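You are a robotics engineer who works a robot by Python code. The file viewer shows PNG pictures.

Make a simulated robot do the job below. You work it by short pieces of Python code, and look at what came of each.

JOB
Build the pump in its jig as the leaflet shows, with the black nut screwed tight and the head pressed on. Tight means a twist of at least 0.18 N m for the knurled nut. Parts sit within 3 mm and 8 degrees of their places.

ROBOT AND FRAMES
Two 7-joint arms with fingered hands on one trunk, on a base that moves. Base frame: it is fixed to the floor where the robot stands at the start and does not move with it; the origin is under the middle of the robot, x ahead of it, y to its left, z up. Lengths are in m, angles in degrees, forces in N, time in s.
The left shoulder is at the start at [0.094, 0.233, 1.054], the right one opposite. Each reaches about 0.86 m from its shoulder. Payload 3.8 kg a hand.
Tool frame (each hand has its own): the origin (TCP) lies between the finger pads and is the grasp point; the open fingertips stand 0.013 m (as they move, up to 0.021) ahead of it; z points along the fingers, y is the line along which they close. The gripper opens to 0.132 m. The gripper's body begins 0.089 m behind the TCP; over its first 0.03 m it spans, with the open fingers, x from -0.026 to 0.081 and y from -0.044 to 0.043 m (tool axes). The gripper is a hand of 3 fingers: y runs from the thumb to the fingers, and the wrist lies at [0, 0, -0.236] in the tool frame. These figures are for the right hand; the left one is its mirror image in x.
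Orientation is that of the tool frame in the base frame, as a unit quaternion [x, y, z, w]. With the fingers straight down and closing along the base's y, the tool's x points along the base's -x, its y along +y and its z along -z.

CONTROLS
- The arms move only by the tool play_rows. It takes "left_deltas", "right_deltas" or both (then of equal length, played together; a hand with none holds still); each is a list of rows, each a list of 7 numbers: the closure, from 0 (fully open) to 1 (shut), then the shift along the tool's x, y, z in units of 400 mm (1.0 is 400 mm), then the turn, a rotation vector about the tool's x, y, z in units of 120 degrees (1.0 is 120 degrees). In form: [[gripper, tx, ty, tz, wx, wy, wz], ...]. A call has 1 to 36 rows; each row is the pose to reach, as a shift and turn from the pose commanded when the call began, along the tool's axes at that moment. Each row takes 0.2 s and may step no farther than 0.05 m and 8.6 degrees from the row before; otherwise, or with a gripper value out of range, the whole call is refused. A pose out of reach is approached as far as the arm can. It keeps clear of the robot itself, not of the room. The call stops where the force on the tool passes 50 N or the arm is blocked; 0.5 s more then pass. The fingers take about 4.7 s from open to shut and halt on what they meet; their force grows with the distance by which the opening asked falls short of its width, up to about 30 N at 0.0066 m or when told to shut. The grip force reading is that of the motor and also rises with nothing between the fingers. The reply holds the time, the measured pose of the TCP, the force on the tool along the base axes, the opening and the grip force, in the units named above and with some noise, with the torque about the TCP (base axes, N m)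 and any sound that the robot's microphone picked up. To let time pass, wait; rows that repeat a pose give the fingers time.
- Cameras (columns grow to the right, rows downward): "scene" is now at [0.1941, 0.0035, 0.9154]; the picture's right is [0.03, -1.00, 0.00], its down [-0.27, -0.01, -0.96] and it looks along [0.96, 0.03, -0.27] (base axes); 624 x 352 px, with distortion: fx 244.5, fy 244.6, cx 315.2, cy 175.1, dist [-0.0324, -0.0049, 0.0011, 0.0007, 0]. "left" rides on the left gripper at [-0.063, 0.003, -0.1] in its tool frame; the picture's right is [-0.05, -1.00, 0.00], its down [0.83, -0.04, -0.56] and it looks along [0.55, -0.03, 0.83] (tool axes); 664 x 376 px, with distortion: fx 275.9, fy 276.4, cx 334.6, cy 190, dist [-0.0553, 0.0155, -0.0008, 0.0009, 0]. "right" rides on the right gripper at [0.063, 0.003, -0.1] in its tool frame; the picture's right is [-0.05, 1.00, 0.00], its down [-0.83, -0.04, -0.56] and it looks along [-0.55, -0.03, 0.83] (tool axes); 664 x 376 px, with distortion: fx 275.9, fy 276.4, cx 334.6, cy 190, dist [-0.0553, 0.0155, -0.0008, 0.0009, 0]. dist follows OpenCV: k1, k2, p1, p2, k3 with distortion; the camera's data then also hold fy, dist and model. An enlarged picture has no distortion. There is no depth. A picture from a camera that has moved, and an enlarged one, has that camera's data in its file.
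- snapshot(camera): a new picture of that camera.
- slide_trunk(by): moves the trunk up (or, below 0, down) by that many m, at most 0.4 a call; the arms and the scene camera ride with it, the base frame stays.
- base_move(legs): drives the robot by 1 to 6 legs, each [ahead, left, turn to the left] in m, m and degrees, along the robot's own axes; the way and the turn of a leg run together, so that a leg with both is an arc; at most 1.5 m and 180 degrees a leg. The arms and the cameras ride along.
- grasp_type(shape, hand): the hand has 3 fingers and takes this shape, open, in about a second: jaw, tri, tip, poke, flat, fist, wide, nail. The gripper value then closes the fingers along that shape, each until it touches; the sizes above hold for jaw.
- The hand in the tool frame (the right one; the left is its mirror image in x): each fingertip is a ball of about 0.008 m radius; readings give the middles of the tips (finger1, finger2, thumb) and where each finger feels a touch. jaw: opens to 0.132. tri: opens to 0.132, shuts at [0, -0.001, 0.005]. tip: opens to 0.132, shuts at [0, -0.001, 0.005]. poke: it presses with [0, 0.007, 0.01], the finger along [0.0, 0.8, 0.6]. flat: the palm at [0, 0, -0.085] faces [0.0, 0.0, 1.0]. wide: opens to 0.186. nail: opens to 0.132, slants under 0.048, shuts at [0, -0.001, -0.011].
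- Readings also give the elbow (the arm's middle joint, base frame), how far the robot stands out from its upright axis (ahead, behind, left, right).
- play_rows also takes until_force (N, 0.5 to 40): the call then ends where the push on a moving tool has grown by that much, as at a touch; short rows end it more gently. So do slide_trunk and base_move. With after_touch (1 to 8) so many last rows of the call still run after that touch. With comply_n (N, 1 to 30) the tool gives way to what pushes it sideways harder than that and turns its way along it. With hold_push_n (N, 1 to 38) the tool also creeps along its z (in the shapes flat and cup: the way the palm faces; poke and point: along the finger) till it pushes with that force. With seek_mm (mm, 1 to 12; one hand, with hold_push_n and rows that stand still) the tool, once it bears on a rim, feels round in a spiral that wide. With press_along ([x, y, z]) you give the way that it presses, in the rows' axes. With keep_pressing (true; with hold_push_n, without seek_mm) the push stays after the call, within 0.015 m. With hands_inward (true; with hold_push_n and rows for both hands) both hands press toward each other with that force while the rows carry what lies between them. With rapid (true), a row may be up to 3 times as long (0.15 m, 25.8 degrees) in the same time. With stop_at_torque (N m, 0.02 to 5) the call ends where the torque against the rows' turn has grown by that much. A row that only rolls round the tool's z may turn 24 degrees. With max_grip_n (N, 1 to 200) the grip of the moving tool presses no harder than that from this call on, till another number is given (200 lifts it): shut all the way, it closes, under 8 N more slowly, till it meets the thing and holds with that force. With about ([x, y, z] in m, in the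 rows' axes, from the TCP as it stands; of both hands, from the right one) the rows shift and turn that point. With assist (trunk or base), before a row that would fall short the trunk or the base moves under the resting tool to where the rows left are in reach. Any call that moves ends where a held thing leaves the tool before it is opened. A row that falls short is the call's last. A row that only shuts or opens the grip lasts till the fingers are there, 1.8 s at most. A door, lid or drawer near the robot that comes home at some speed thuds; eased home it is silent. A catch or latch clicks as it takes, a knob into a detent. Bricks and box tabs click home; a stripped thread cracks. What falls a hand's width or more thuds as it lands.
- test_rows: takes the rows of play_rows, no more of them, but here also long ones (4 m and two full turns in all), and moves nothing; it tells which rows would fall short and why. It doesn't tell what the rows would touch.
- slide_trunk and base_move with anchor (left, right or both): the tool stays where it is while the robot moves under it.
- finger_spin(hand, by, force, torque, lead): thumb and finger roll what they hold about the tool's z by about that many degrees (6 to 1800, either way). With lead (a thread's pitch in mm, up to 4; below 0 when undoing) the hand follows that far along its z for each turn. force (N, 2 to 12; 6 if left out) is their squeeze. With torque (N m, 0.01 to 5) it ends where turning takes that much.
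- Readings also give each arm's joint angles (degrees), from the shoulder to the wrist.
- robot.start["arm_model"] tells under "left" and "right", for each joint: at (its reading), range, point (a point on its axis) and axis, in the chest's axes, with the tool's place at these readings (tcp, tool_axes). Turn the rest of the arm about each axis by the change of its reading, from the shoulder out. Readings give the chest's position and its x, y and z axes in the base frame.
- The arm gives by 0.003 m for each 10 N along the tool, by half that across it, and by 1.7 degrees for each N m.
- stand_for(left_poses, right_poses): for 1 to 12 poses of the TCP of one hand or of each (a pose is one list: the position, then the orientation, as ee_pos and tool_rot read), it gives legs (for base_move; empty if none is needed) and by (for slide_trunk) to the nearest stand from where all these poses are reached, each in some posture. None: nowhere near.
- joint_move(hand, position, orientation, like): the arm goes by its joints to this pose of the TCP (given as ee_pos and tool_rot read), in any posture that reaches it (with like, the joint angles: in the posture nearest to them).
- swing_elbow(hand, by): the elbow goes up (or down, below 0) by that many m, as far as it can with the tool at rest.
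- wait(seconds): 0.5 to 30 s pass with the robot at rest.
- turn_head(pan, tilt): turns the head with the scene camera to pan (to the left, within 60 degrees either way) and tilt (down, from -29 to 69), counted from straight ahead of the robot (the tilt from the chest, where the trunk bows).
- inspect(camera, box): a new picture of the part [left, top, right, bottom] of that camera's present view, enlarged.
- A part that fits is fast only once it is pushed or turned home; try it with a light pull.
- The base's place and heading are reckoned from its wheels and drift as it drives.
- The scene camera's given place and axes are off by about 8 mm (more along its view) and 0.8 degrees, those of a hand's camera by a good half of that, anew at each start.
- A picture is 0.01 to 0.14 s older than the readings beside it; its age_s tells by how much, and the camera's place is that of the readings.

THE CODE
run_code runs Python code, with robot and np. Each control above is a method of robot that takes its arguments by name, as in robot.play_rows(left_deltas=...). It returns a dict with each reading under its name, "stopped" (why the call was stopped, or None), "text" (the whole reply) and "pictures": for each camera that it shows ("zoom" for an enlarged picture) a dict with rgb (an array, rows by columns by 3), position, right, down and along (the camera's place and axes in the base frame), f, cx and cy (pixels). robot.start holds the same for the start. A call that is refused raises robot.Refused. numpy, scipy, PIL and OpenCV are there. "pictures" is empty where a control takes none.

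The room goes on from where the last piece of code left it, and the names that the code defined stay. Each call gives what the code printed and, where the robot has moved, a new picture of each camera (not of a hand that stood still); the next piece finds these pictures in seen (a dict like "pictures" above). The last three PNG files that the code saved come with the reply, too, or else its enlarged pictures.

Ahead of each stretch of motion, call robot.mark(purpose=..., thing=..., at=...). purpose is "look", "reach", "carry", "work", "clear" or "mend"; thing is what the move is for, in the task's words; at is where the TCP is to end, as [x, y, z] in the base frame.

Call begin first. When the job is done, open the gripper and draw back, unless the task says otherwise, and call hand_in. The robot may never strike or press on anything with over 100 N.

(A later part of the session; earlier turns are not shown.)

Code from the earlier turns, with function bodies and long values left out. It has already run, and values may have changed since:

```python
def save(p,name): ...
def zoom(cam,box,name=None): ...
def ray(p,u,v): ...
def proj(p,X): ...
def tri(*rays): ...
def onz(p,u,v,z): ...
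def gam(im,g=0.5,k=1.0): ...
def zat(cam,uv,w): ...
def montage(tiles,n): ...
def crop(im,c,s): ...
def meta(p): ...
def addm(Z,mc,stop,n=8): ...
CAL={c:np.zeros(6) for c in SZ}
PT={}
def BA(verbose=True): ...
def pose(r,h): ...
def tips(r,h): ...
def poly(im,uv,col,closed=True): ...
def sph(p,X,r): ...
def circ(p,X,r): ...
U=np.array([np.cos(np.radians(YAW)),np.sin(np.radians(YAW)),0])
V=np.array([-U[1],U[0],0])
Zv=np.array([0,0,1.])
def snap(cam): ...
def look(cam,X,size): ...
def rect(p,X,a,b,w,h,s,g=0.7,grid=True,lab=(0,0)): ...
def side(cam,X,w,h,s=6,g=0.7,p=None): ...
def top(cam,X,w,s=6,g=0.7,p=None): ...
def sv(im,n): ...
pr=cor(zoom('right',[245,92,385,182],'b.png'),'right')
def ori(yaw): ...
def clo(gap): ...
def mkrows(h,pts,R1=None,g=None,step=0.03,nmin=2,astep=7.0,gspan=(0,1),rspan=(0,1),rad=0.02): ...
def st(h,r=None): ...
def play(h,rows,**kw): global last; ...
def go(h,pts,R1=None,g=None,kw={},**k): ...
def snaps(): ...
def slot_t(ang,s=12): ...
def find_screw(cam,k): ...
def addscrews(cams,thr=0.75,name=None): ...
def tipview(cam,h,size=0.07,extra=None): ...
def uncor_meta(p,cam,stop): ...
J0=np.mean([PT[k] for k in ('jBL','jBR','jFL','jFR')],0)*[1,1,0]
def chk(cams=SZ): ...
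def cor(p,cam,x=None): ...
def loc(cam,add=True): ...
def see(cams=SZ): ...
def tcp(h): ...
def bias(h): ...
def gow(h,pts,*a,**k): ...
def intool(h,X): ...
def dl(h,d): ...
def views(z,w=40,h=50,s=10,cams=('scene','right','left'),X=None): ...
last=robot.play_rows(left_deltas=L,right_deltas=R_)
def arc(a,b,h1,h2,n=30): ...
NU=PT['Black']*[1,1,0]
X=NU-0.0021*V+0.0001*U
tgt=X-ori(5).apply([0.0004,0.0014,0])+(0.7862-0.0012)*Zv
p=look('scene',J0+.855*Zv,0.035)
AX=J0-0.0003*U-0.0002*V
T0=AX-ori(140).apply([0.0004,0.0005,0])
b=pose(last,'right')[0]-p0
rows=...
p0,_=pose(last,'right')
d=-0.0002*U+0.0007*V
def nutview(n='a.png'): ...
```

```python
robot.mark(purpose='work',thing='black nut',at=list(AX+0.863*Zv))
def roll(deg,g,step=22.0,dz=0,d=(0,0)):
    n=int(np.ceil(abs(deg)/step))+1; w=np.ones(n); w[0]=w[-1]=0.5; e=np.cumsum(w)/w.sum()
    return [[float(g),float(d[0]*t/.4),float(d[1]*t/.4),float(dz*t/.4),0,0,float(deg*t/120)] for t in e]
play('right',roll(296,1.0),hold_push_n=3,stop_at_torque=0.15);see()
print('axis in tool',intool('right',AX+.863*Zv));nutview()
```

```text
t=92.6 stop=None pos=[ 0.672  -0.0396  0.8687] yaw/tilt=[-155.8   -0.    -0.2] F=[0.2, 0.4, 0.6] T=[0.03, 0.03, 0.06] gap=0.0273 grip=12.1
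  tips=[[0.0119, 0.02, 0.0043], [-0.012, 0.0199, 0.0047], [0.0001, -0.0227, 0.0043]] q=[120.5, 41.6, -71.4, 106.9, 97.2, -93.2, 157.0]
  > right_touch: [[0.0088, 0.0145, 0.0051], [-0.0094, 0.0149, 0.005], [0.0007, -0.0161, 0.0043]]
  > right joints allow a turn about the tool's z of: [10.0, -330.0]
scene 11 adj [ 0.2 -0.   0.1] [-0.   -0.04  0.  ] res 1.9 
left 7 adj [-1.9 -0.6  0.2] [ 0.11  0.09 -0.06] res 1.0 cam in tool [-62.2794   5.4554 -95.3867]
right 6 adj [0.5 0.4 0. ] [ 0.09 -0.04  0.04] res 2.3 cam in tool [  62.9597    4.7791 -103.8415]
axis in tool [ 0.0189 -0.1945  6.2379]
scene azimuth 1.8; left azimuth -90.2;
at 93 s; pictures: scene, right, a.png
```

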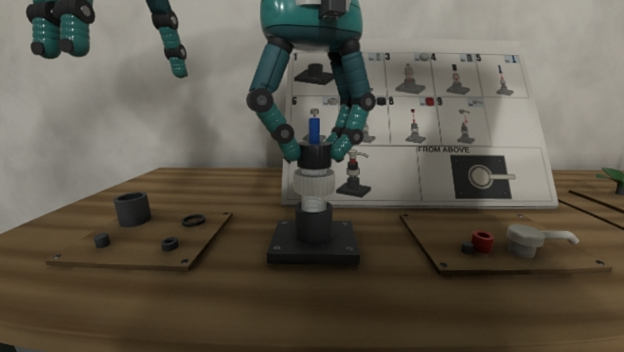

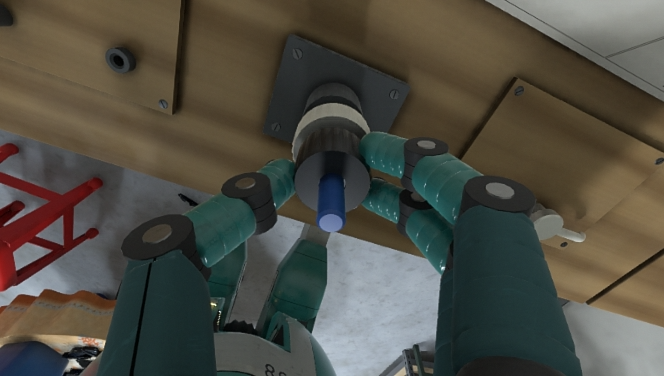

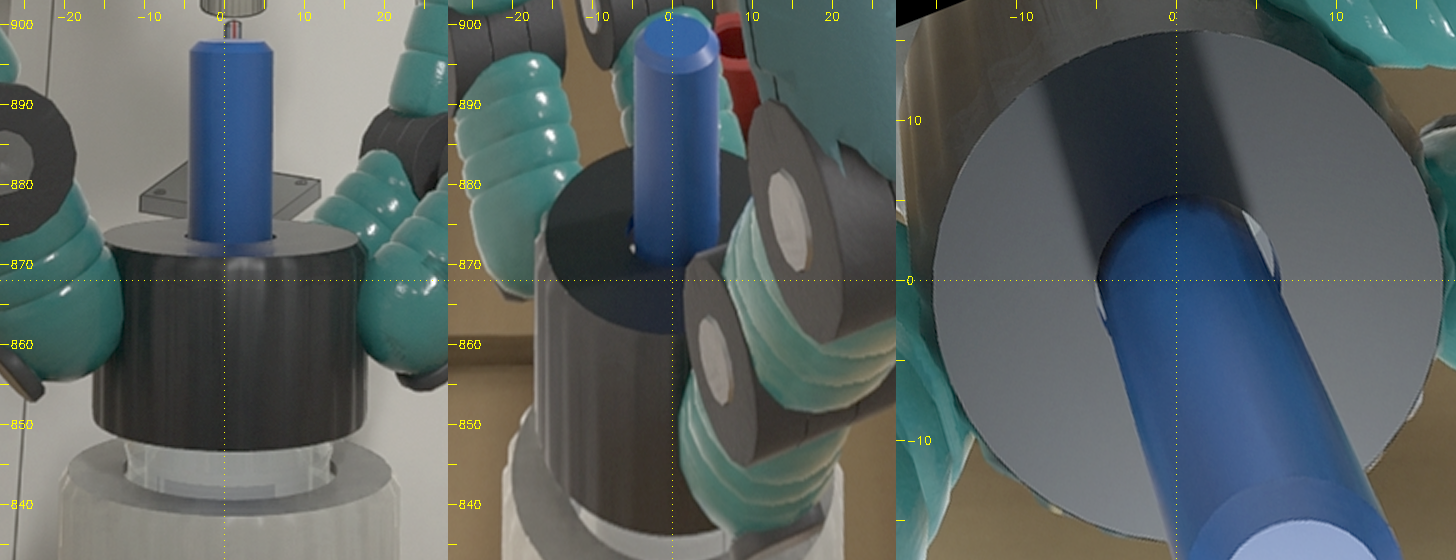

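```python
def regrip(back,dz=-0.0007):
    g=clo(0.040); R_=roll(-back,g,23.5,dz=dz); return [[g,0,0,0,0,0,0]]+R_+[[1.0]+R_[-1][1:]]
play('right',regrip(320));see(['right']);print('axis in tool',intool('right',AX+.863*Zv))
play('right',roll(322,1.0),hold_push_n=3,stop_at_torque=0.15);see()
print('axis in tool',intool('right',AX+.863*Zv));nutview()
```

```text
t=98.3 stop=None pos=[ 0.6719 -0.0392  0.8681] yaw/tilt=[163.9   0.2  -0.2] F=[0.5, -0.2, -0.1] T=[0.0, -0.02, 0.0] gap=0.028 grip=12.5
  tips=[[0.0119, 0.0205, 0.0054], [-0.0119, 0.0208, 0.0058], [-0.0001, -0.0214, 0.004]] q=[114.0, 39.1, -63.2, 106.7, 92.8, -100.4, -162.2]
  > right_touch: [[0.0088, 0.0161, 0.0049], [-0.0089, 0.0153, 0.0046], [-0.0006, -0.0161, 0.0045]]
  > right joints allow a turn about the tool's z of: [330.0, -10.0]
right 6 adj [ 0.9  0.3 -0.2] [ 0.09  0.04 -0.04] res 1.5 cam in tool [  62.5792    5.4018 -104.7028]
axis in tool [-0.0245 -0.8186  6.4989]
t=102.3 stop=None pos=[ 0.6725 -0.0379  0.8664] yaw/tilt=[-158.2   -0.1   -0.1] F=[0.4, 0.6, 2.4] T=[-0.02, -0.02, 0.04] gap=0.028 grip=12.0
  tips=[[0.0119, 0.0205, 0.0054], [-0.0115, 0.0194, 0.0051], [-0.0001, -0.0214, 0.004]] q=[112.3, 38.5, -61.7, 107.1, 91.2, -101.4, 160.1]
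  > right_touch: [[0.0098, 0.0166, 0.0048], [-0.0088, 0.0154, 0.0054], [0.0, -0.0156, 0.0041]]
  > right joints allow a turn about the tool's z of: [10.0, -330.0]
scene 11 adj [ 0.2 -0.   0.1] [-0.   -0.03 -0.  ] res 2.1 
left 8 adj [-1.2 -0.9  0.1] [ 0.06 -0.01 -0.09] res 15.1 cam in tool [-62.7546   4.5851 -95.2986]
right 6 adj [ 0.5  0.2 -0.7] [-0.06  0.01  0.03] res 0.8 cam in tool [  61.4423    6.2787 -102.7854]
axis in tool [ 0.6761 -0.1381  2.8869]
scene azimuth 1.8; left azimuth -90.3;
at 102 s; pictures: scene, right, a.png
```

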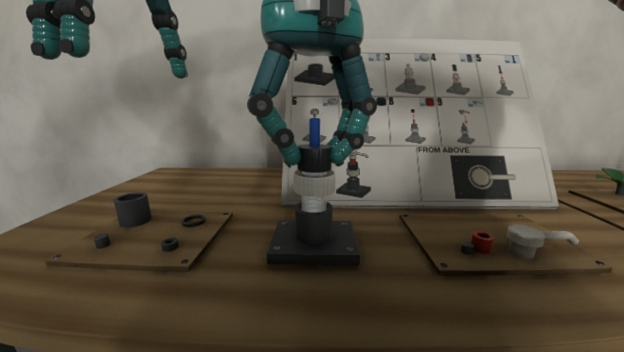

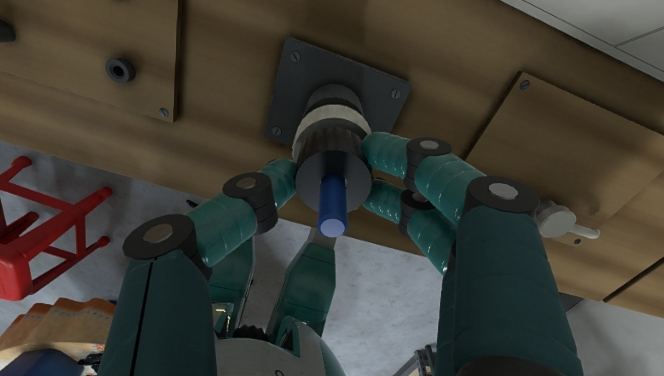

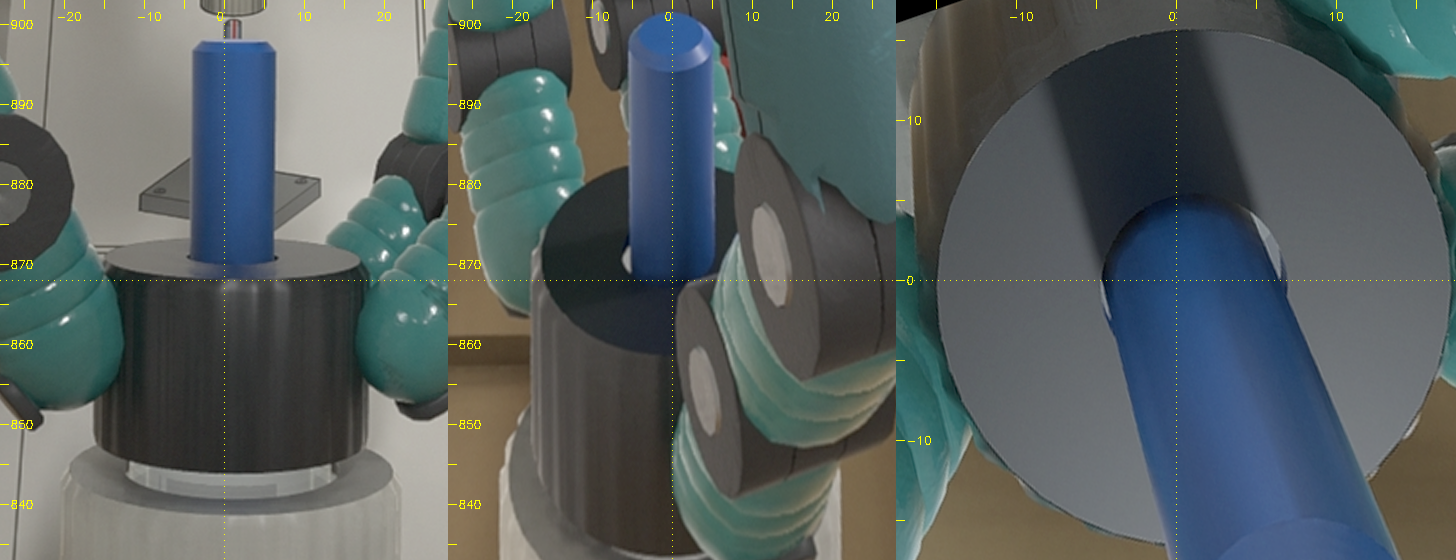

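```python
play('right',regrip(322,dz=-0.001));see(['right']);print('axis in tool',intool('right',AX+.863*Zv))
A=np.cumsum([11]+[22]*9+[18,16,14,12,12,12,12,10,7]);print(A[-1])
play('right',[[1.0,0,0,0,0,0,float(a/120)] for a in A],hold_push_n=3,stop_at_torque=0.15);see()
print('axis in tool',intool('right',AX+.863*Zv));nutview()
```

```text
t=108.0 stop=None pos=[ 0.6727 -0.0384  0.8667] yaw/tilt=[163.9   0.2   0.1] F=[0.0, 0.2, 0.4] T=[0.03, 0.01, 0.01] gap=0.0281 grip=9.6
  tips=[[0.0123, 0.0223, 0.0057], [-0.0115, 0.0204, 0.0052], [-0.0001, -0.0214, 0.004]] q=[113.9, 39.2, -63.7, 106.8, 92.6, -99.7, -162.3]
  > right_touch: [[0.0079, 0.0167, 0.0052], [-0.008, 0.0158, 0.0046], [-0.0016, -0.0145, 0.0035]]
  > right joints allow a turn about the tool's z of: [330.0, -10.0]
right 6 adj [-0.7  0.6 -1.5] [-0.02  0.04  0.08] res 0.7 cam in tool [  61.7637    6.1612 -102.8969]
axis in tool [ 0.4473 -0.4844  3.2972]
322
t=112.4 stop=None pos=[ 0.6713 -0.0379  0.8622] yaw/tilt=[-157.9   -0.2   -0.1] F=[0.7, -0.5, 3.0] T=[-0.03, -0.04, 0.02] gap=0.0268 grip=12.1
  tips=[[0.0123, 0.0223, 0.0057], [-0.0115, 0.0204, 0.0052], [-0.0001, -0.0214, 0.004]] q=[111.8, 38.1, -61.7, 107.1, 90.5, -101.7, 160.0]
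  > right_touch: [[0.0076, 0.0177, 0.0055], [-0.0097, 0.0159, 0.005], [-0.0004, -0.0166, 0.0039]]
  > right joints allow a turn about the tool's z of: [10.0, -330.0]
scene 11 adj [0.2 0.  0.2] [-0.   -0.03 -0.01] res 1.9 
left 7 adj [-1.7 -0.6  0.2] [ 0.11  0.07 -0.05] res 1.1 cam in tool [-62.3288   5.0437 -95.3595]
right 6 adj [-0.2  0.4 -0.7] [-0.05  0.13 -0.03] res 0.9 cam in tool [  62.9298    5.5142 -103.9306]
axis in tool [ 0.3712  0.872  -0.1629]
scene azimuth 1.8; left azimuth -90.2;
at 112 s; pictures: scene, right, a.png
```

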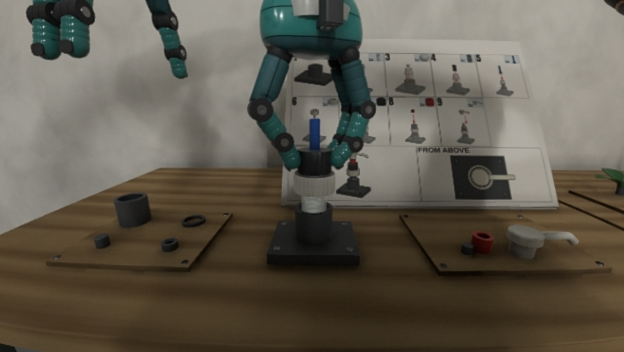

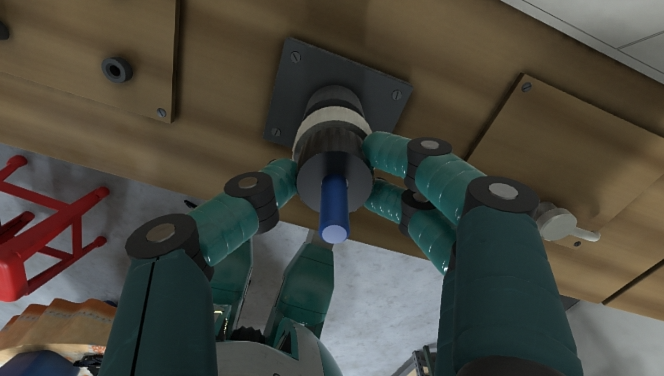

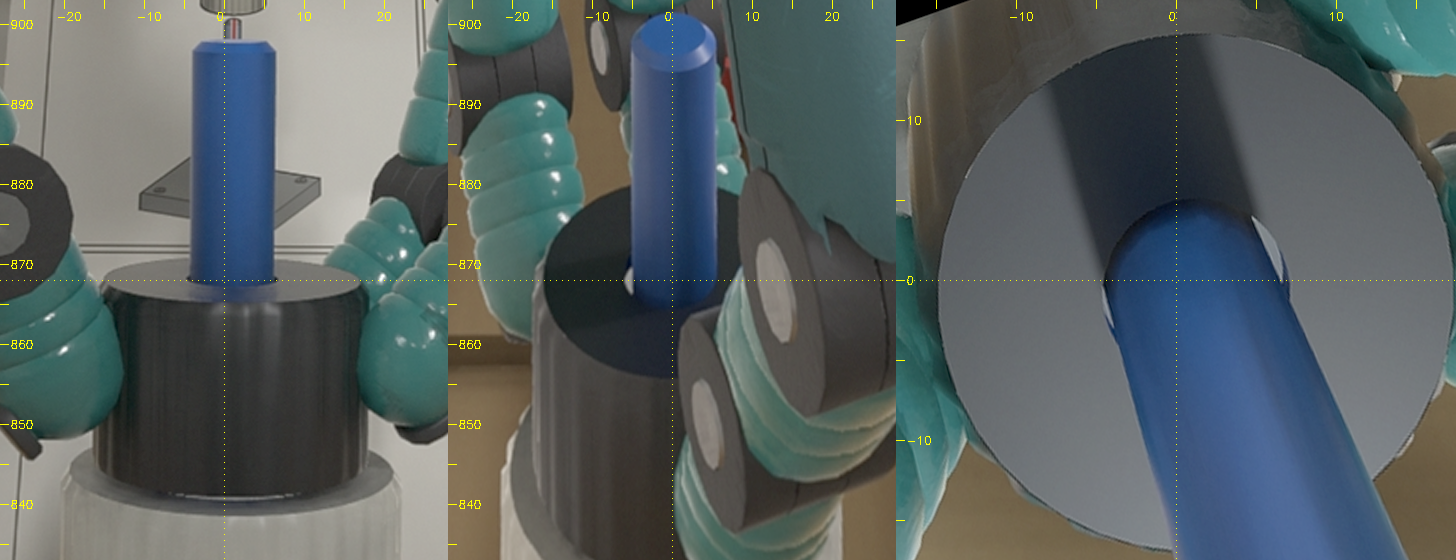

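```python
play('right',regrip(190,dz=-0.002),max_grip_n=18);see(['right']);print('axis in tool',intool('right',AX+.863*Zv))
A=np.cumsum([8,14,12,8,6]+[4]*31);print(A[-1])
play('right',[[1.0,0,0,0,0,0,float(a/120)] for a in A],hold_push_n=3,stop_at_torque=0.24);see()
print('axis in tool',intool('right',AX+.863*Zv));nutview()
```

```text
t=117.1 stop=None pos=[ 0.6718 -0.0383  0.8623] yaw/tilt=[32.  0. -0.] F=[0.5, -0.7, 0.0] T=[0.01, 0.01, 0.04] gap=0.0261 grip=17.7
  tips=[[0.0124, 0.0207, 0.0047], [-0.0115, 0.0204, 0.0052], [0.0003, -0.0205, 0.0037]] q=[112.3, 38.4, -62.3, 106.9, 91.1, -101.0, -30.3]
  > right_touch: [[0.0091, 0.0166, 0.0047], [-0.0082, 0.0165, 0.0056], [0.0014, -0.0156, 0.0041]]
  > right joints allow a turn about the tool's z of: [200.0, -140.0]
right 6 adj [-0.7  0.1 -0.7] [-0.01  0.16 -0.03] res 1.0 cam in tool [  61.7971    5.3222 -103.8566]
axis in tool [-0.1881 -0.527  -0.1434]
172
t=124.8 stop=None pos=[ 0.6724 -0.0379  0.8601] yaw/tilt=[-139.6   -0.2   -0.3] F=[1.2, 1.1, 2.9] T=[-0.02, -0.04, 0.2] gap=0.0267 grip=18.1
  tips=[[0.0124, 0.0207, 0.0047], [-0.0115, 0.0204, 0.0052], [0.0003, -0.0205, 0.0037]] q=[110.5, 37.3, -60.4, 107.0, 89.4, -103.1, 141.6]
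  > right_touch: [[0.0091, 0.0165, 0.0054], [-0.0096, 0.0174, 0.0042], [-0.0009, -0.0157, 0.0041]]
  > right joints allow a turn about the tool's z of: [30.0, -310.0]
scene 11 adj [0.1 0.1 0.1] [ 0.01 -0.03 -0.01] res 2.3 
left 7 adj [-1.7 -0.6  0.2] [ 0.11  0.07 -0.05] res 1.4 cam in tool [-62.4266   5.0435 -95.4511]
right 6 adj [ 2.   0.  -0.2] [0.02 0.01 0.04] res 0.7 cam in tool [  62.0163    5.5015 -103.9854]
axis in tool [-0.0375  0.6516 -2.21  ]
scene azimuth 1.8; left azimuth -90.3;
at 125 s; pictures: scene, right, a.png
```

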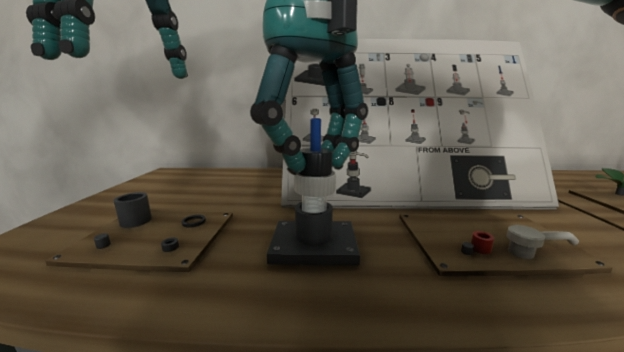

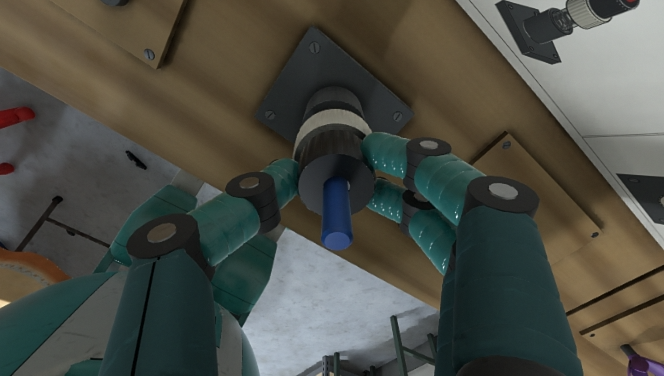

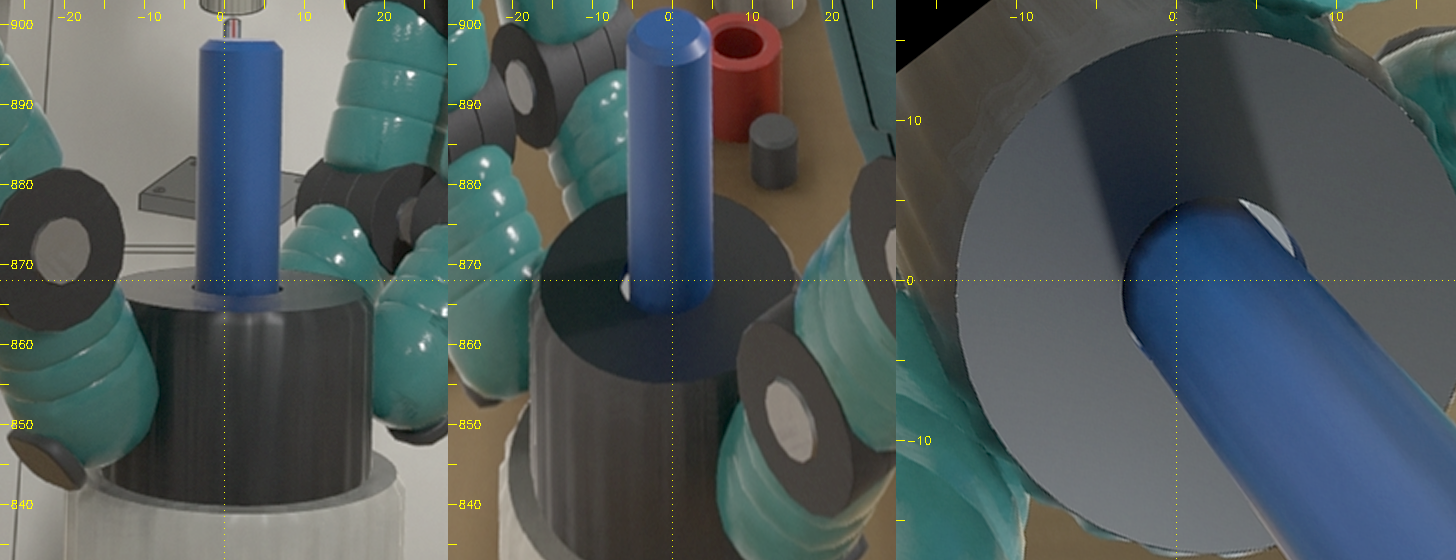

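```python
A=np.cumsum([2.5]*9)
play('right',[[1.0,0,0,0,0,0,float(a/120)] for a in A],stop_at_torque=0.09);see()
nutview()
```

```text
t=126.3 stop=stopped in row 5 (right hand): the torque grew by the amount asked; the commanded pose is now the measured one pos=[ 0.6737 -0.0375  0.8604] yaw/tilt=[-148.1   -0.    -0.1] F=[1.3, 1.9, 0.8] T=[-0.03, -0.04, 0.15] gap=0.0262 grip=18.3
  tips=[[0.0114, 0.0195, 0.0047], [-0.0115, 0.0204, 0.0052], [0.0003, -0.0205, 0.0037]] q=[113.5, 38.8, -63.7, 106.8, 91.6, -99.8, 149.9]
  > right_touch: [[0.008, 0.015, 0.0037], [-0.0087, 0.017, 0.0052], [-0.0012, -0.016, 0.004]]
  > right joints allow a turn about the tool's z of: [20.0, -320.0]
  > stopped in row 5 (right hand): the torque grew by the amount asked; the commanded pose is now the measured one
scene 11 adj [ 0.1 -0.   0.1] [ 0.   -0.02 -0.  ] res 2.2 
left 7 adj [-1.8 -0.7  0.2] [ 0.09  0.07 -0.07] res 0.9 cam in tool [-62.4215   5.1    -95.3185]
right 6 adj [ 1.6  0.8 -0.6] [-0.   -0.01  0.06] res 1.7 cam in tool [  61.5625    5.4348 -103.7447]
scene azimuth 1.8; left azimuth -90.3;
at 126 s; pictures: scene, right, a.png
```

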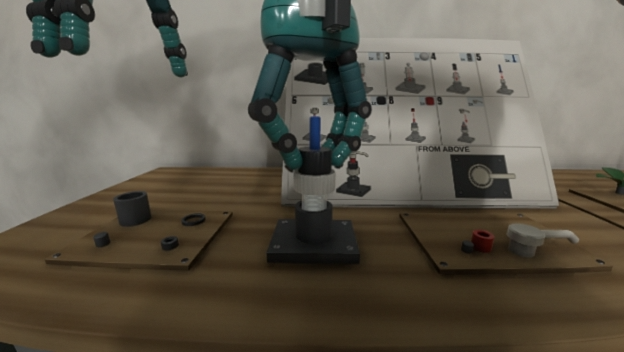

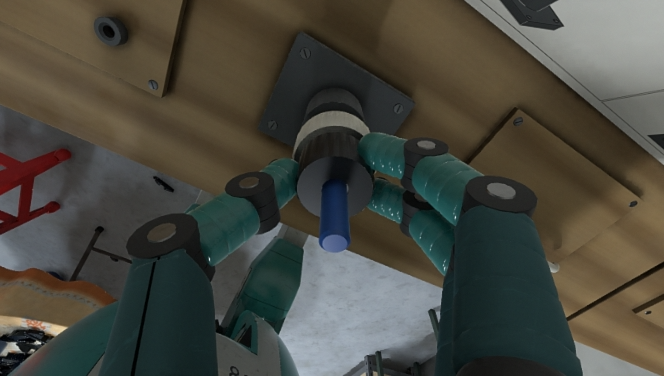

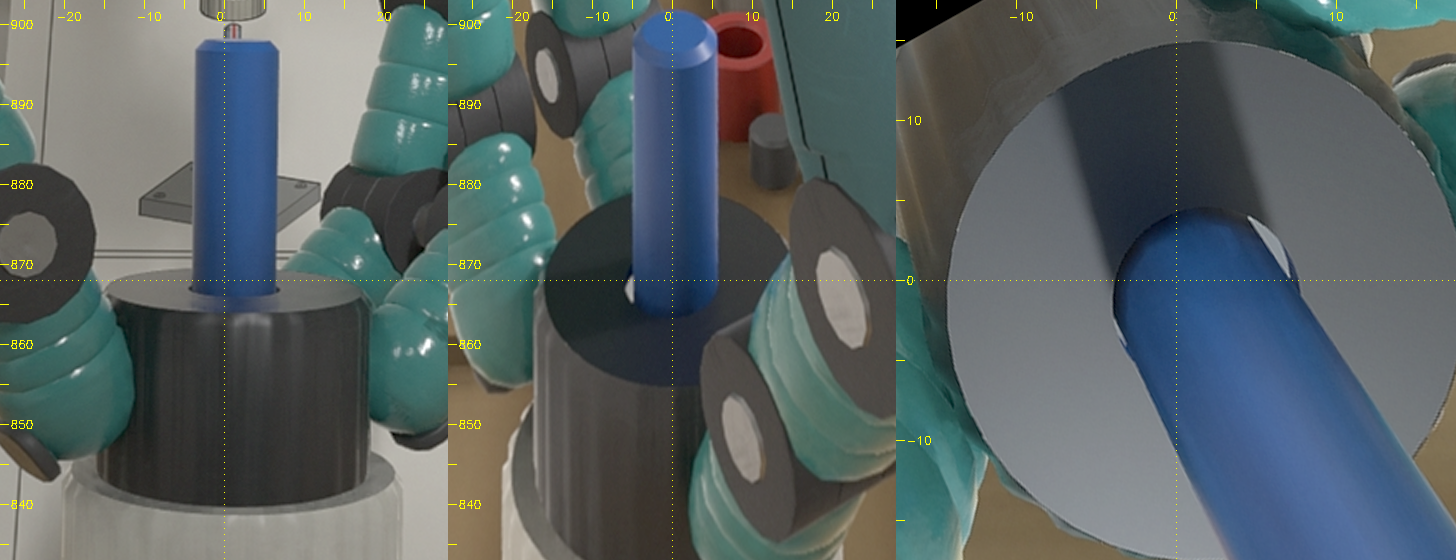

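```python
robot.mark(purpose='clear',thing='black nut',at=list(J0+0.92*Zv))
play('right',[[clo(0.040),0,0,0,0,0,0]]);see(['right'])
SL=PT['Sleeve']*[1,1,0]; tgt=SL-ori(-90).apply([0.0002,0.002,0])+0.808*Zv
robot.mark(purpose='reach',thing='red sleeve',at=list(tgt-0.024*Zv))
a=tcp('right')*[1,1,0]+0.91*Zv
rows=mkrows('right',[x+bias('right') for x in [a]+arc(a,tgt,0.06,0.10)],ori(-90),clo(0.024),step=0.033,rspan=(0.15,0.9),gspan=(0.55,0.9))
print(robot.test_rows(right_deltas=rows)['text'])
play('right',rows);see()
print('sleeve in tool',intool('right',SL+.7835*Zv))
sv(np.hstack([views(.86,w=50,h=80,s=7,cams=('scene','left')),top('right',SL+.7835*Zv,70,8)]),'a.png')
```

```text
t=127.4 stop=None pos=[ 0.6734 -0.0378  0.8602] yaw/tilt=[-148.4   -0.    -0.2] F=[-0.4, 0.8, 0.5] T=[-0.02, 0.0, 0.0] gap=0.0394 grip=0.1
  tips=[[0.0122, 0.0279, 0.004], [-0.0121, 0.0285, 0.0044], [0.0005, -0.0291, 0.0034]] q=[113.4, 38.8, -63.7, 106.9, 91.7, -99.8, 150.2]
  > left_mean force: [-0.03, 0.27, -0.32]
  > right_mean force: [0.54, 0.38, 0.42]
  > right joints allow a turn about the tool's z of: [20.0, -320.0]
right 6 adj [ 0.7 -0.3 -1.1] [ 0.06  0.04 -0.05] res 1.1 cam in tool [  61.6664    5.5617 -103.7008]
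every row is in reach
right fingertips at the last pose, as now bent (base frame): [[0.653, -0.199, 0.802], [0.648, -0.223, 0.802], [0.595, -0.2, 0.803]]
t=131.1 stop=None pos=[ 0.6225 -0.2065  0.8076] yaw/tilt=[-90.3  -0.2   0.1] F=[0.4, 0.1, -0.2] T=[0.02, -0.01, 0.0] gap=0.0226 grip=0.1
  tips=[[0.0124, 0.0203, 0.0048], [-0.0113, 0.0202, 0.0057], [-0.0004, -0.0208, 0.0034]] q=[99.0, 70.3, -63.3, 127.5, 89.7, -90.7, 79.2]
  > right joints allow a turn about the tool's z of: [90.0, -250.0]
scene 10 adj [0.1 0.1 0.1] [ 0.01 -0.03 -0.01] res 2.1 
left 8 adj [-1.9 -0.5  0.3] [ 0.13  0.1  -0.03] res 1.3 cam in tool [-62.3058   5.1954 -95.4408]
right 3 adj [ 0.8  1.2 -1.3] [ 0.13  0.12 -0.  ] res 2.5 cam in tool [  63.6739    5.6111 -103.7403]
sleeve in tool [-0.5727  2.877  24.5512]
scene azimuth 1.8; left azimuth -90.2;
at 131 s; pictures: scene, right, a.png
```

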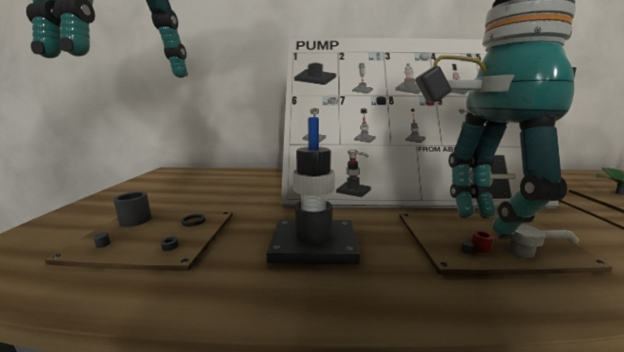

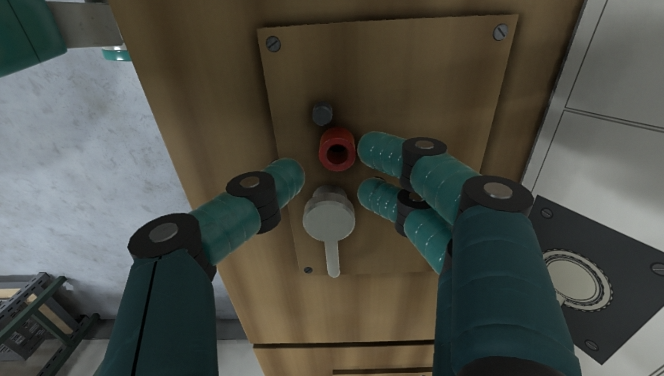

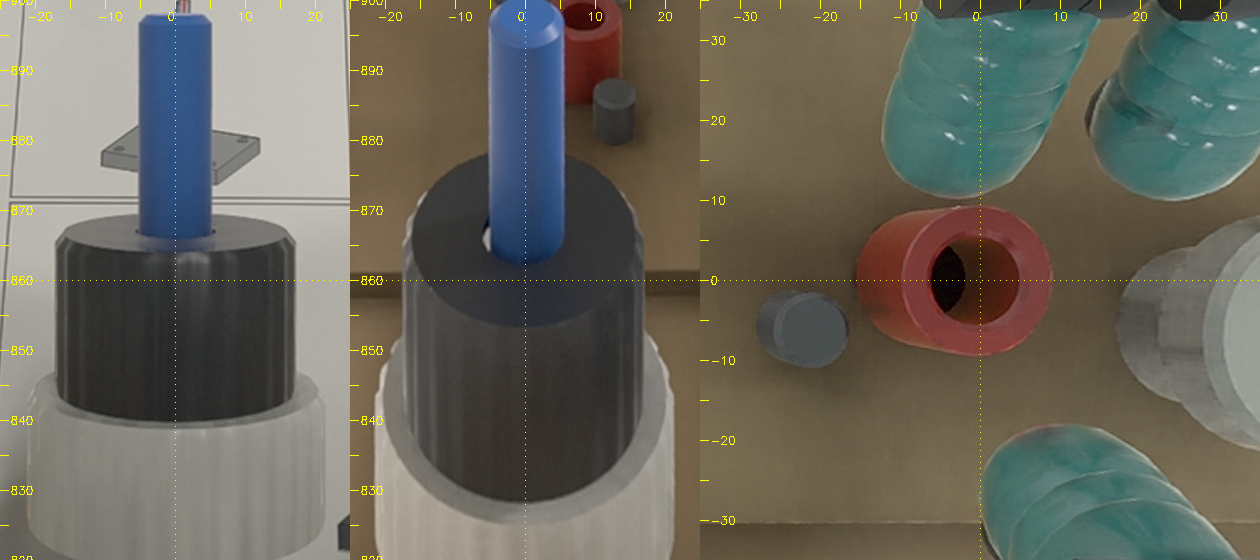

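```python
tgt=SL+0.0003*V-ori(-90).apply([0.0003,0.0016,0])+0.7836*Zv
rows=mkrows('right',[tgt+bias('right')],None,clo(0.0195),step=0.012); rows+=[[1.0]+rows[-1][1:]]
play('right',rows,max_grip_n=7);see(['right','scene'])
print('sleeve in tool',intool('right',SL+.7835*Zv))
sv(np.hstack([side('scene',SL+.785*Zv,70,50,10),top('right',SL+.7835*Zv,50,10)]),'a.png')
```

```text
t=133.5 stop=None pos=[ 0.6246 -0.2065  0.7815] yaw/tilt=[-90.3  -0.3   0.1] F=[-0.2, 0.4, -0.6] T=[0.02, 0.03, 0.0] gap=0.0092 grip=6.8
  tips=[[0.0119, 0.013, 0.0051], [-0.0123, 0.0128, 0.0057], [-0.0004, -0.014, 0.004]] q=[96.3, 69.4, -64.8, 126.9, 86.0, -88.9, 78.9]
  > right_touch: [[0.0063, 0.0088, 0.0055], [-0.0075, 0.0084, 0.0051], [-0.002, -0.0067, 0.0034]]
  > right joints allow a turn about the tool's z of: [90.0, -250.0]
right 3 adj [ 0.3  0.7 -1. ] [ 0.1   0.11 -0.02] res 3.4 cam in tool [  63.0504    5.5449 -105.7485]
scene 10 adj [0.2 0.1 0.1] [ 0.02 -0.03 -0.01] res 2.1 
sleeve in tool [-0.2701  0.954   0.4563]
at 133 s; pictures: scene, right, a.png
```

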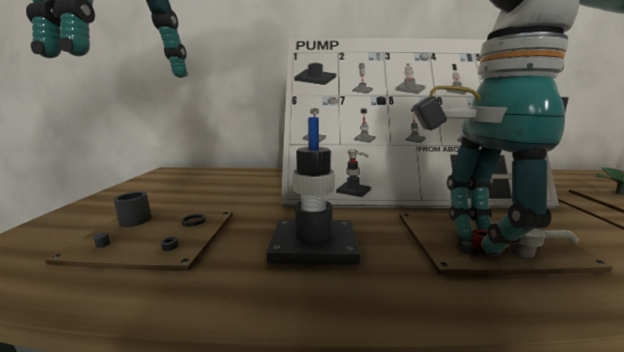

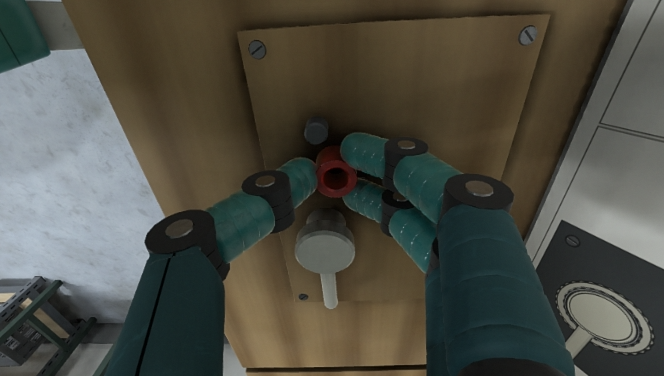

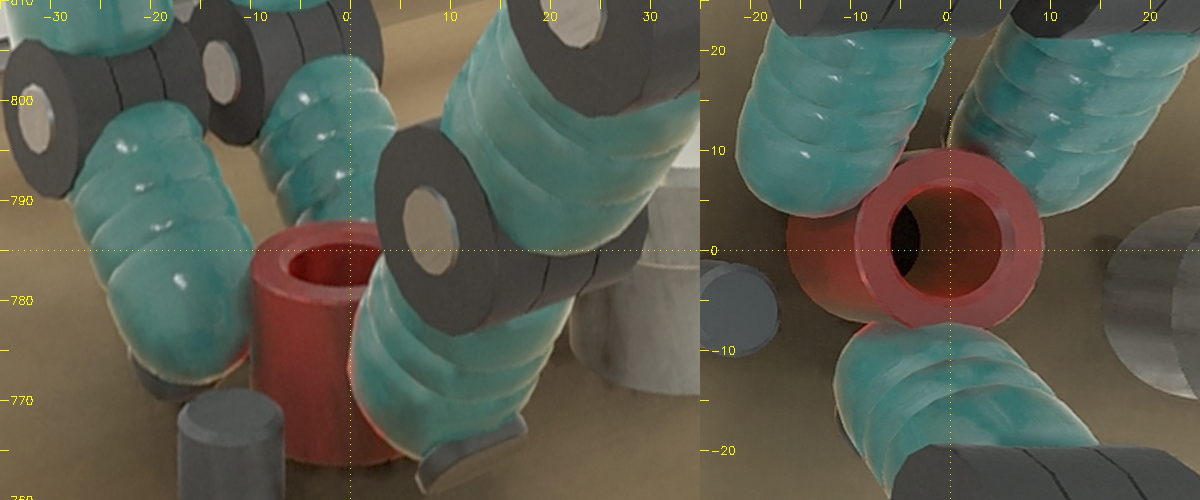

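```python
ROD=J0-0.0003*U-0.0001*V
p0=tcp('right'); T0=ROD-ori(-65).apply([-0.0001,0.0019,0])
robot.mark(purpose='carry',thing='red sleeve',at=list(T0+0.883*Zv))
gow('right',arc(p0,T0+0.919*Zv,0.14,0.055),ori(-65),step=0.028,rspan=(0.15,0.9));see()
print('rod in tool',intool('right',ROD+.898*Zv))
sv(np.hstack([views(.9,w=40,h=50,s=11,cams=('scene','left')),top('right',J0+(tcp('right')[2])*Zv,34,16.2)[:550]]),'a.png')
```

```text
t=136.8 stop=None pos=[ 0.6711 -0.04    0.9176] yaw/tilt=[-64.5   0.1   0.1] F=[-0.3, 0.2, 0.1] T=[0.01, -0.01, -0.03] gap=0.0093 grip=7.5
  tips=[[0.0119, 0.013, 0.0051], [-0.0124, 0.012, 0.0063], [-0.0004, -0.014, 0.004]] q=[122.6, 41.7, -65.1, 105.3, 100.8, -99.3, 65.8]
  > right_touch: [[0.0057, 0.0091, 0.005], [-0.0073, 0.0083, 0.0055], [-0.0013, -0.007, 0.0039]]
  > right joints allow a turn about the tool's z of: [110.0, -240.0]
scene 11 adj [0.2 0.1 0.1] [ 0.01 -0.02 -0.01] res 2.0 
left 8 adj [-2.  -0.4  0.2] [ 0.14  0.11 -0.05] res 1.6 cam in tool [-62.2606   5.2225 -95.4803]
right 6 adj [0.2 0.1 0.1] [ 0.21 -0.01 -0.  ] res 1.3 cam in tool [  62.5613    5.4788 -103.6131]
rod in tool [ 0.6291  1.7549 19.9125]
scene azimuth 1.8; left azimuth -90.2;
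at 137 s; pictures: scene, right, a.png
```

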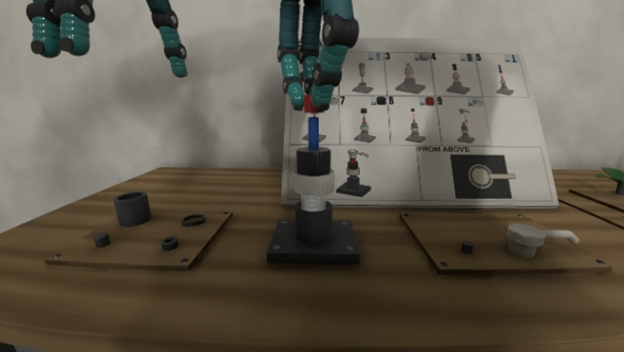

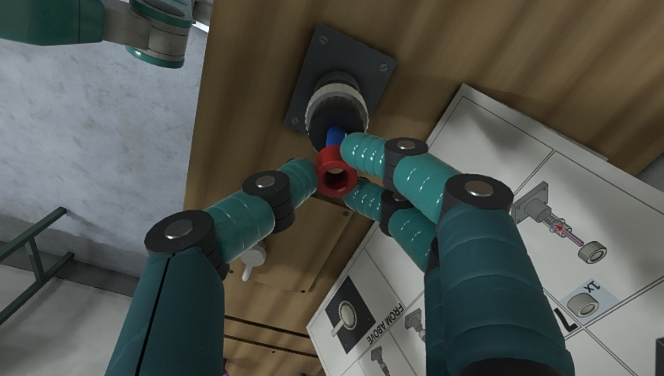

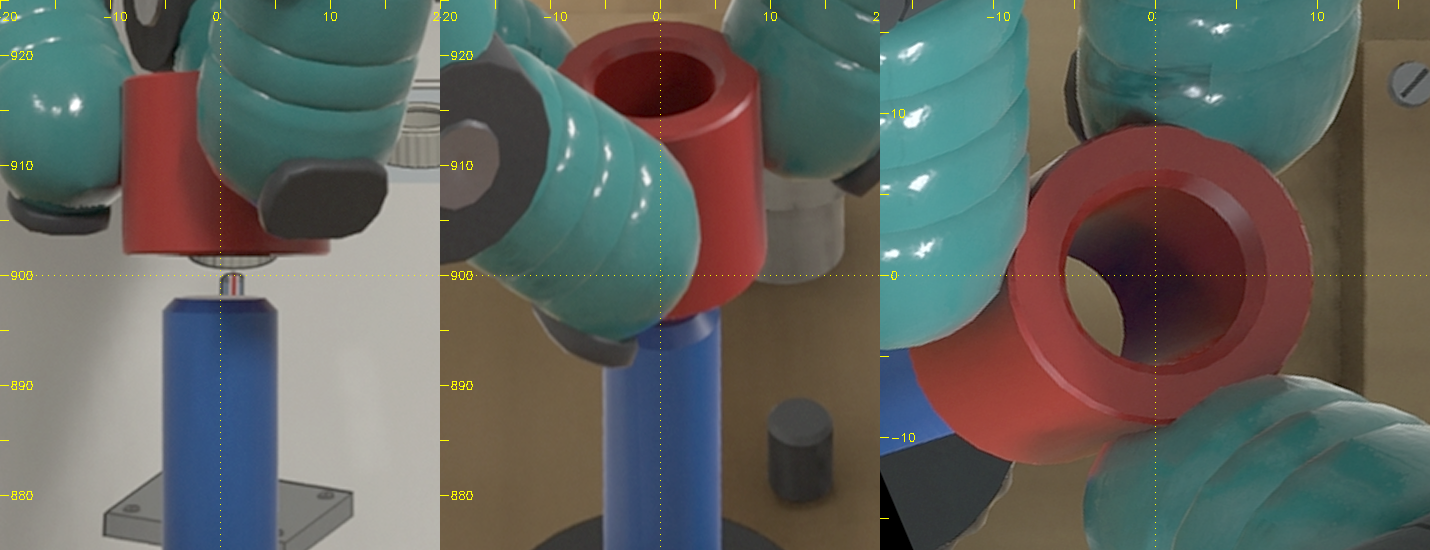

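```python
p0,_=pose(last,'right'); d=0.0006*V
go('right',[p0+d-0.002*Zv,p0+d-0.0365*Zv],step=0.006,rad=0.001,kw=dict(until_force=2.5));see()
print('rod in tool',intool('right',ROD+.898*Zv))
sv(np.hstack([views(.88,w=40,h=50,s=11,cams=('scene','left')),top('right',J0+(tcp('right')[2])*Zv,34,16.2)[:550]]),'a.png')
HD=PT['Head']*[1,1,0]
sv(np.hstack([rect(cor(uncor_meta(pr,'right',0),'right',CAL['right']-np.r_[0.001,0.0017,0.0006,np.radians([0.2,-0.2,-0.08])])|{'rgb':pr['rgb']},HD-0.02*V+.787*Zv,-V,U,100,60,7),side('scene',HD-0.015*V+.785*Zv,90,60,7)]),'b.png')
```

```text
t=139.7 stop=stopped in row 10 (right hand): the force on the tool changed by as much as was asked; the commanded pose now lies on the row's line, as far along as the tool got pos=[ 0.6695 -0.0391  0.881 ] yaw/tilt=[-64.7   0.1   0.1] F=[0.2, 0.3, 1.5] T=[-0.01, -0.01, 0.05] gap=0.0093 grip=7.4
  tips=[[0.0119, 0.013, 0.0051], [-0.0124, 0.012, 0.0063], [-0.0004, -0.014, 0.004]] q=[119.1, 41.2, -67.1, 106.9, 97.0, -96.8, 66.3]
  > right_touch: [[0.0058, 0.0091, 0.0053], [-0.0067, 0.0077, 0.0055], [-0.0005, -0.0073, 0.0038]]
  > right joints allow a turn about the tool's z of: [110.0, -230.0]
  > stopped in row 10 (right hand): the force on the tool changed by as much as was asked; the commanded pose now lies on the row's line, as far along as the tool got
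scene 11 adj [ 0.2 -0.   0.1] [ 0.   -0.04  0.  ] res 1.9 
left 8 adj [-2.2 -0.6  0.2] [ 0.11  0.13 -0.03] res 1.6 cam in tool [-62.2441   5.6845 -95.4248]
right 5 adj [ 0.5  1.9 -0.3] [0.09 0.03 0.03] res 0.9 cam in tool [  62.0906    6.9088 -105.3178]
rod in tool [ -0.1072   1.5984 -14.9864]
scene azimuth 1.8; left azimuth -90.1;
at 140 s; pictures: scene, right, a.png, b.png
```

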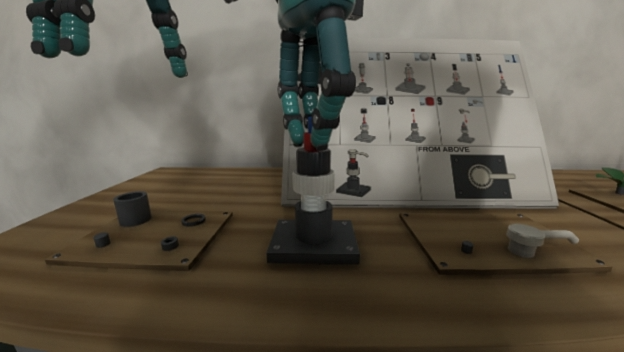

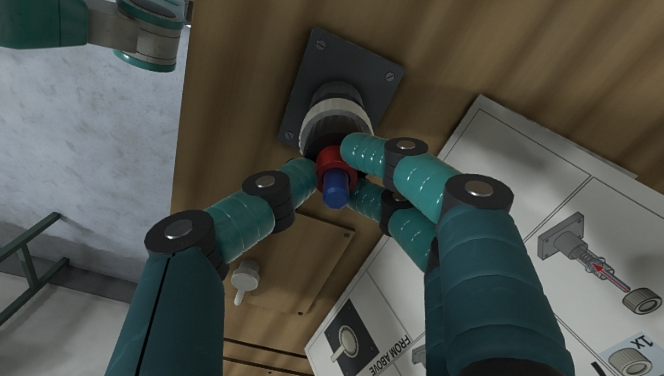

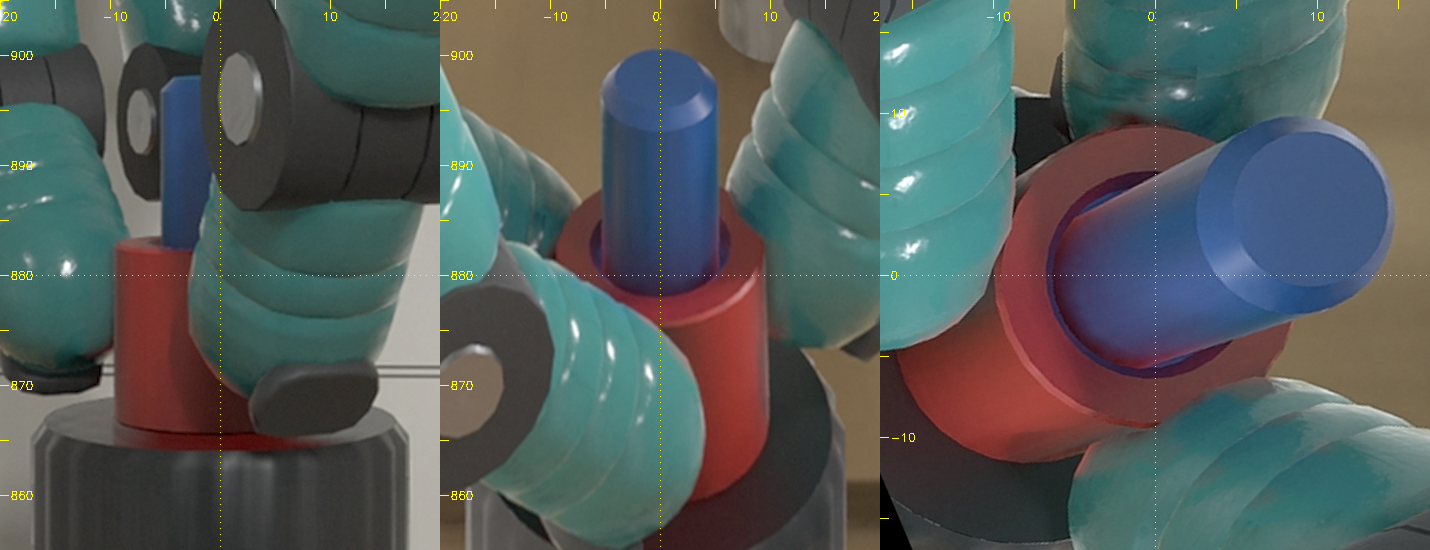

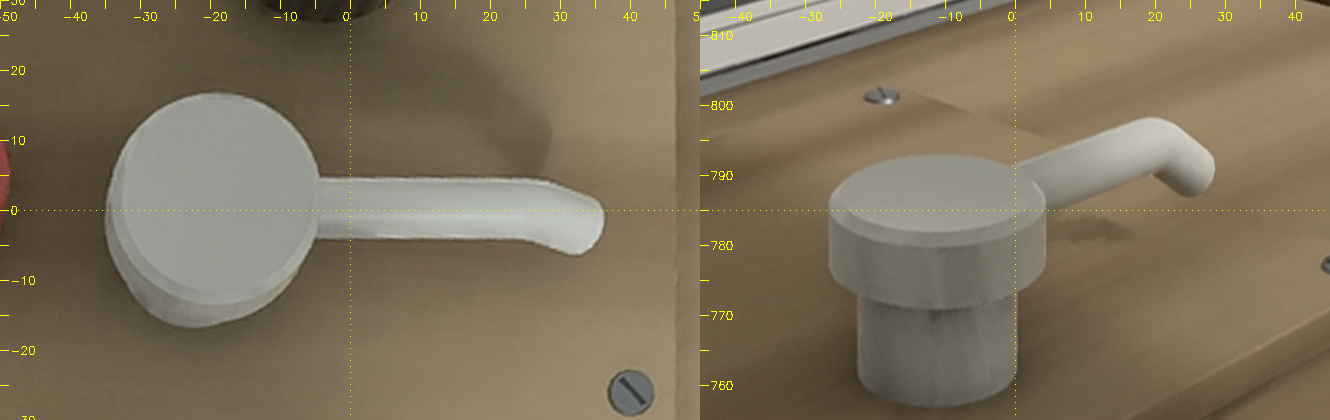

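```python
robot.mark(purpose='clear',thing='red sleeve',at=list(J0+0.92*Zv))
play('right',[[clo(0.024),0,0,0,0,0,0]]);see(['right'])
tgt=HD-ori(-65).apply([0.0002,0.001,0])+0.813*Zv
robot.mark(purpose='reach',thing='head',at=list(tgt-0.022*Zv))
a=tcp('right')*[1,1,0]+0.908*Zv
gow('right',[a]+arc(a,tgt,0.06,0.10),ori(-65),clo(0.040),step=0.033,gspan=(0,0.6));see()
print('head in tool',intool('right',HD+.791*Zv))
sv(np.hstack([views(.87,w=50,h=80,s=7,cams=('scene','left')),top('right',HD+.791*Zv,70,8)]),'a.png')
```

```text
t=140.9 stop=None pos=[ 0.6695 -0.0391  0.8805] yaw/tilt=[-64.5   0.    0.2] F=[-0.1, 0.4, -0.1] T=[-0.02, 0.0, 0.01] gap=0.0219 grip=0.0
  tips=[[0.0127, 0.0201, 0.0052], [-0.0119, 0.0213, 0.0057], [0.0, -0.0214, 0.0039]] q=[119.1, 41.2, -67.1, 106.9, 96.9, -96.7, 66.3]
  > left_mean force: [-0.26, 0.09, 0.02]
  > right_mean force: [0.11, 0.24, 0.5]
  > right joints allow a turn about the tool's z of: [110.0, -230.0]
right 6 adj [ 0.3  1.8 -0.2] [0.09 0.07 0.09] res 1.1 cam in tool [  62.1544    7.2264 -105.2255]
t=144.0 stop=None pos=[ 0.6084 -0.2419  0.8122] yaw/tilt=[-65.2   0.4  -0.1] F=[0.6, 0.5, 0.0] T=[0.0, 0.0, 0.02] gap=0.038 grip=0.2
  tips=[[0.0132, 0.0278, 0.0069], [-0.0111, 0.0286, 0.005], [0.0002, -0.0292, 0.0053]] q=[96.8, 78.0, -61.8, 129.6, 91.9, -89.2, 48.9]
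  > right joints allow a turn about the tool's z of: [120.0, -220.0]
scene 11 adj [ 0.1 -0.   0.1] [-0.01 -0.02  0.  ] res 3.6 
left 8 adj [-2.1 -0.4  0.2] [ 0.15  0.12 -0.03] res 1.2 cam in tool [-62.1576   5.408  -95.478 ]
right 3 adj [ 1.8  1.1 -0.7] [ 0.03 -0.01  0.11] res 0.9 cam in tool [  62.7952    6.1791 -104.6603]
head in tool [-1.3748  2.7236 22.5361]
scene azimuth 1.8; left azimuth -90.2;
at 144 s; pictures: scene, right, a.png
```

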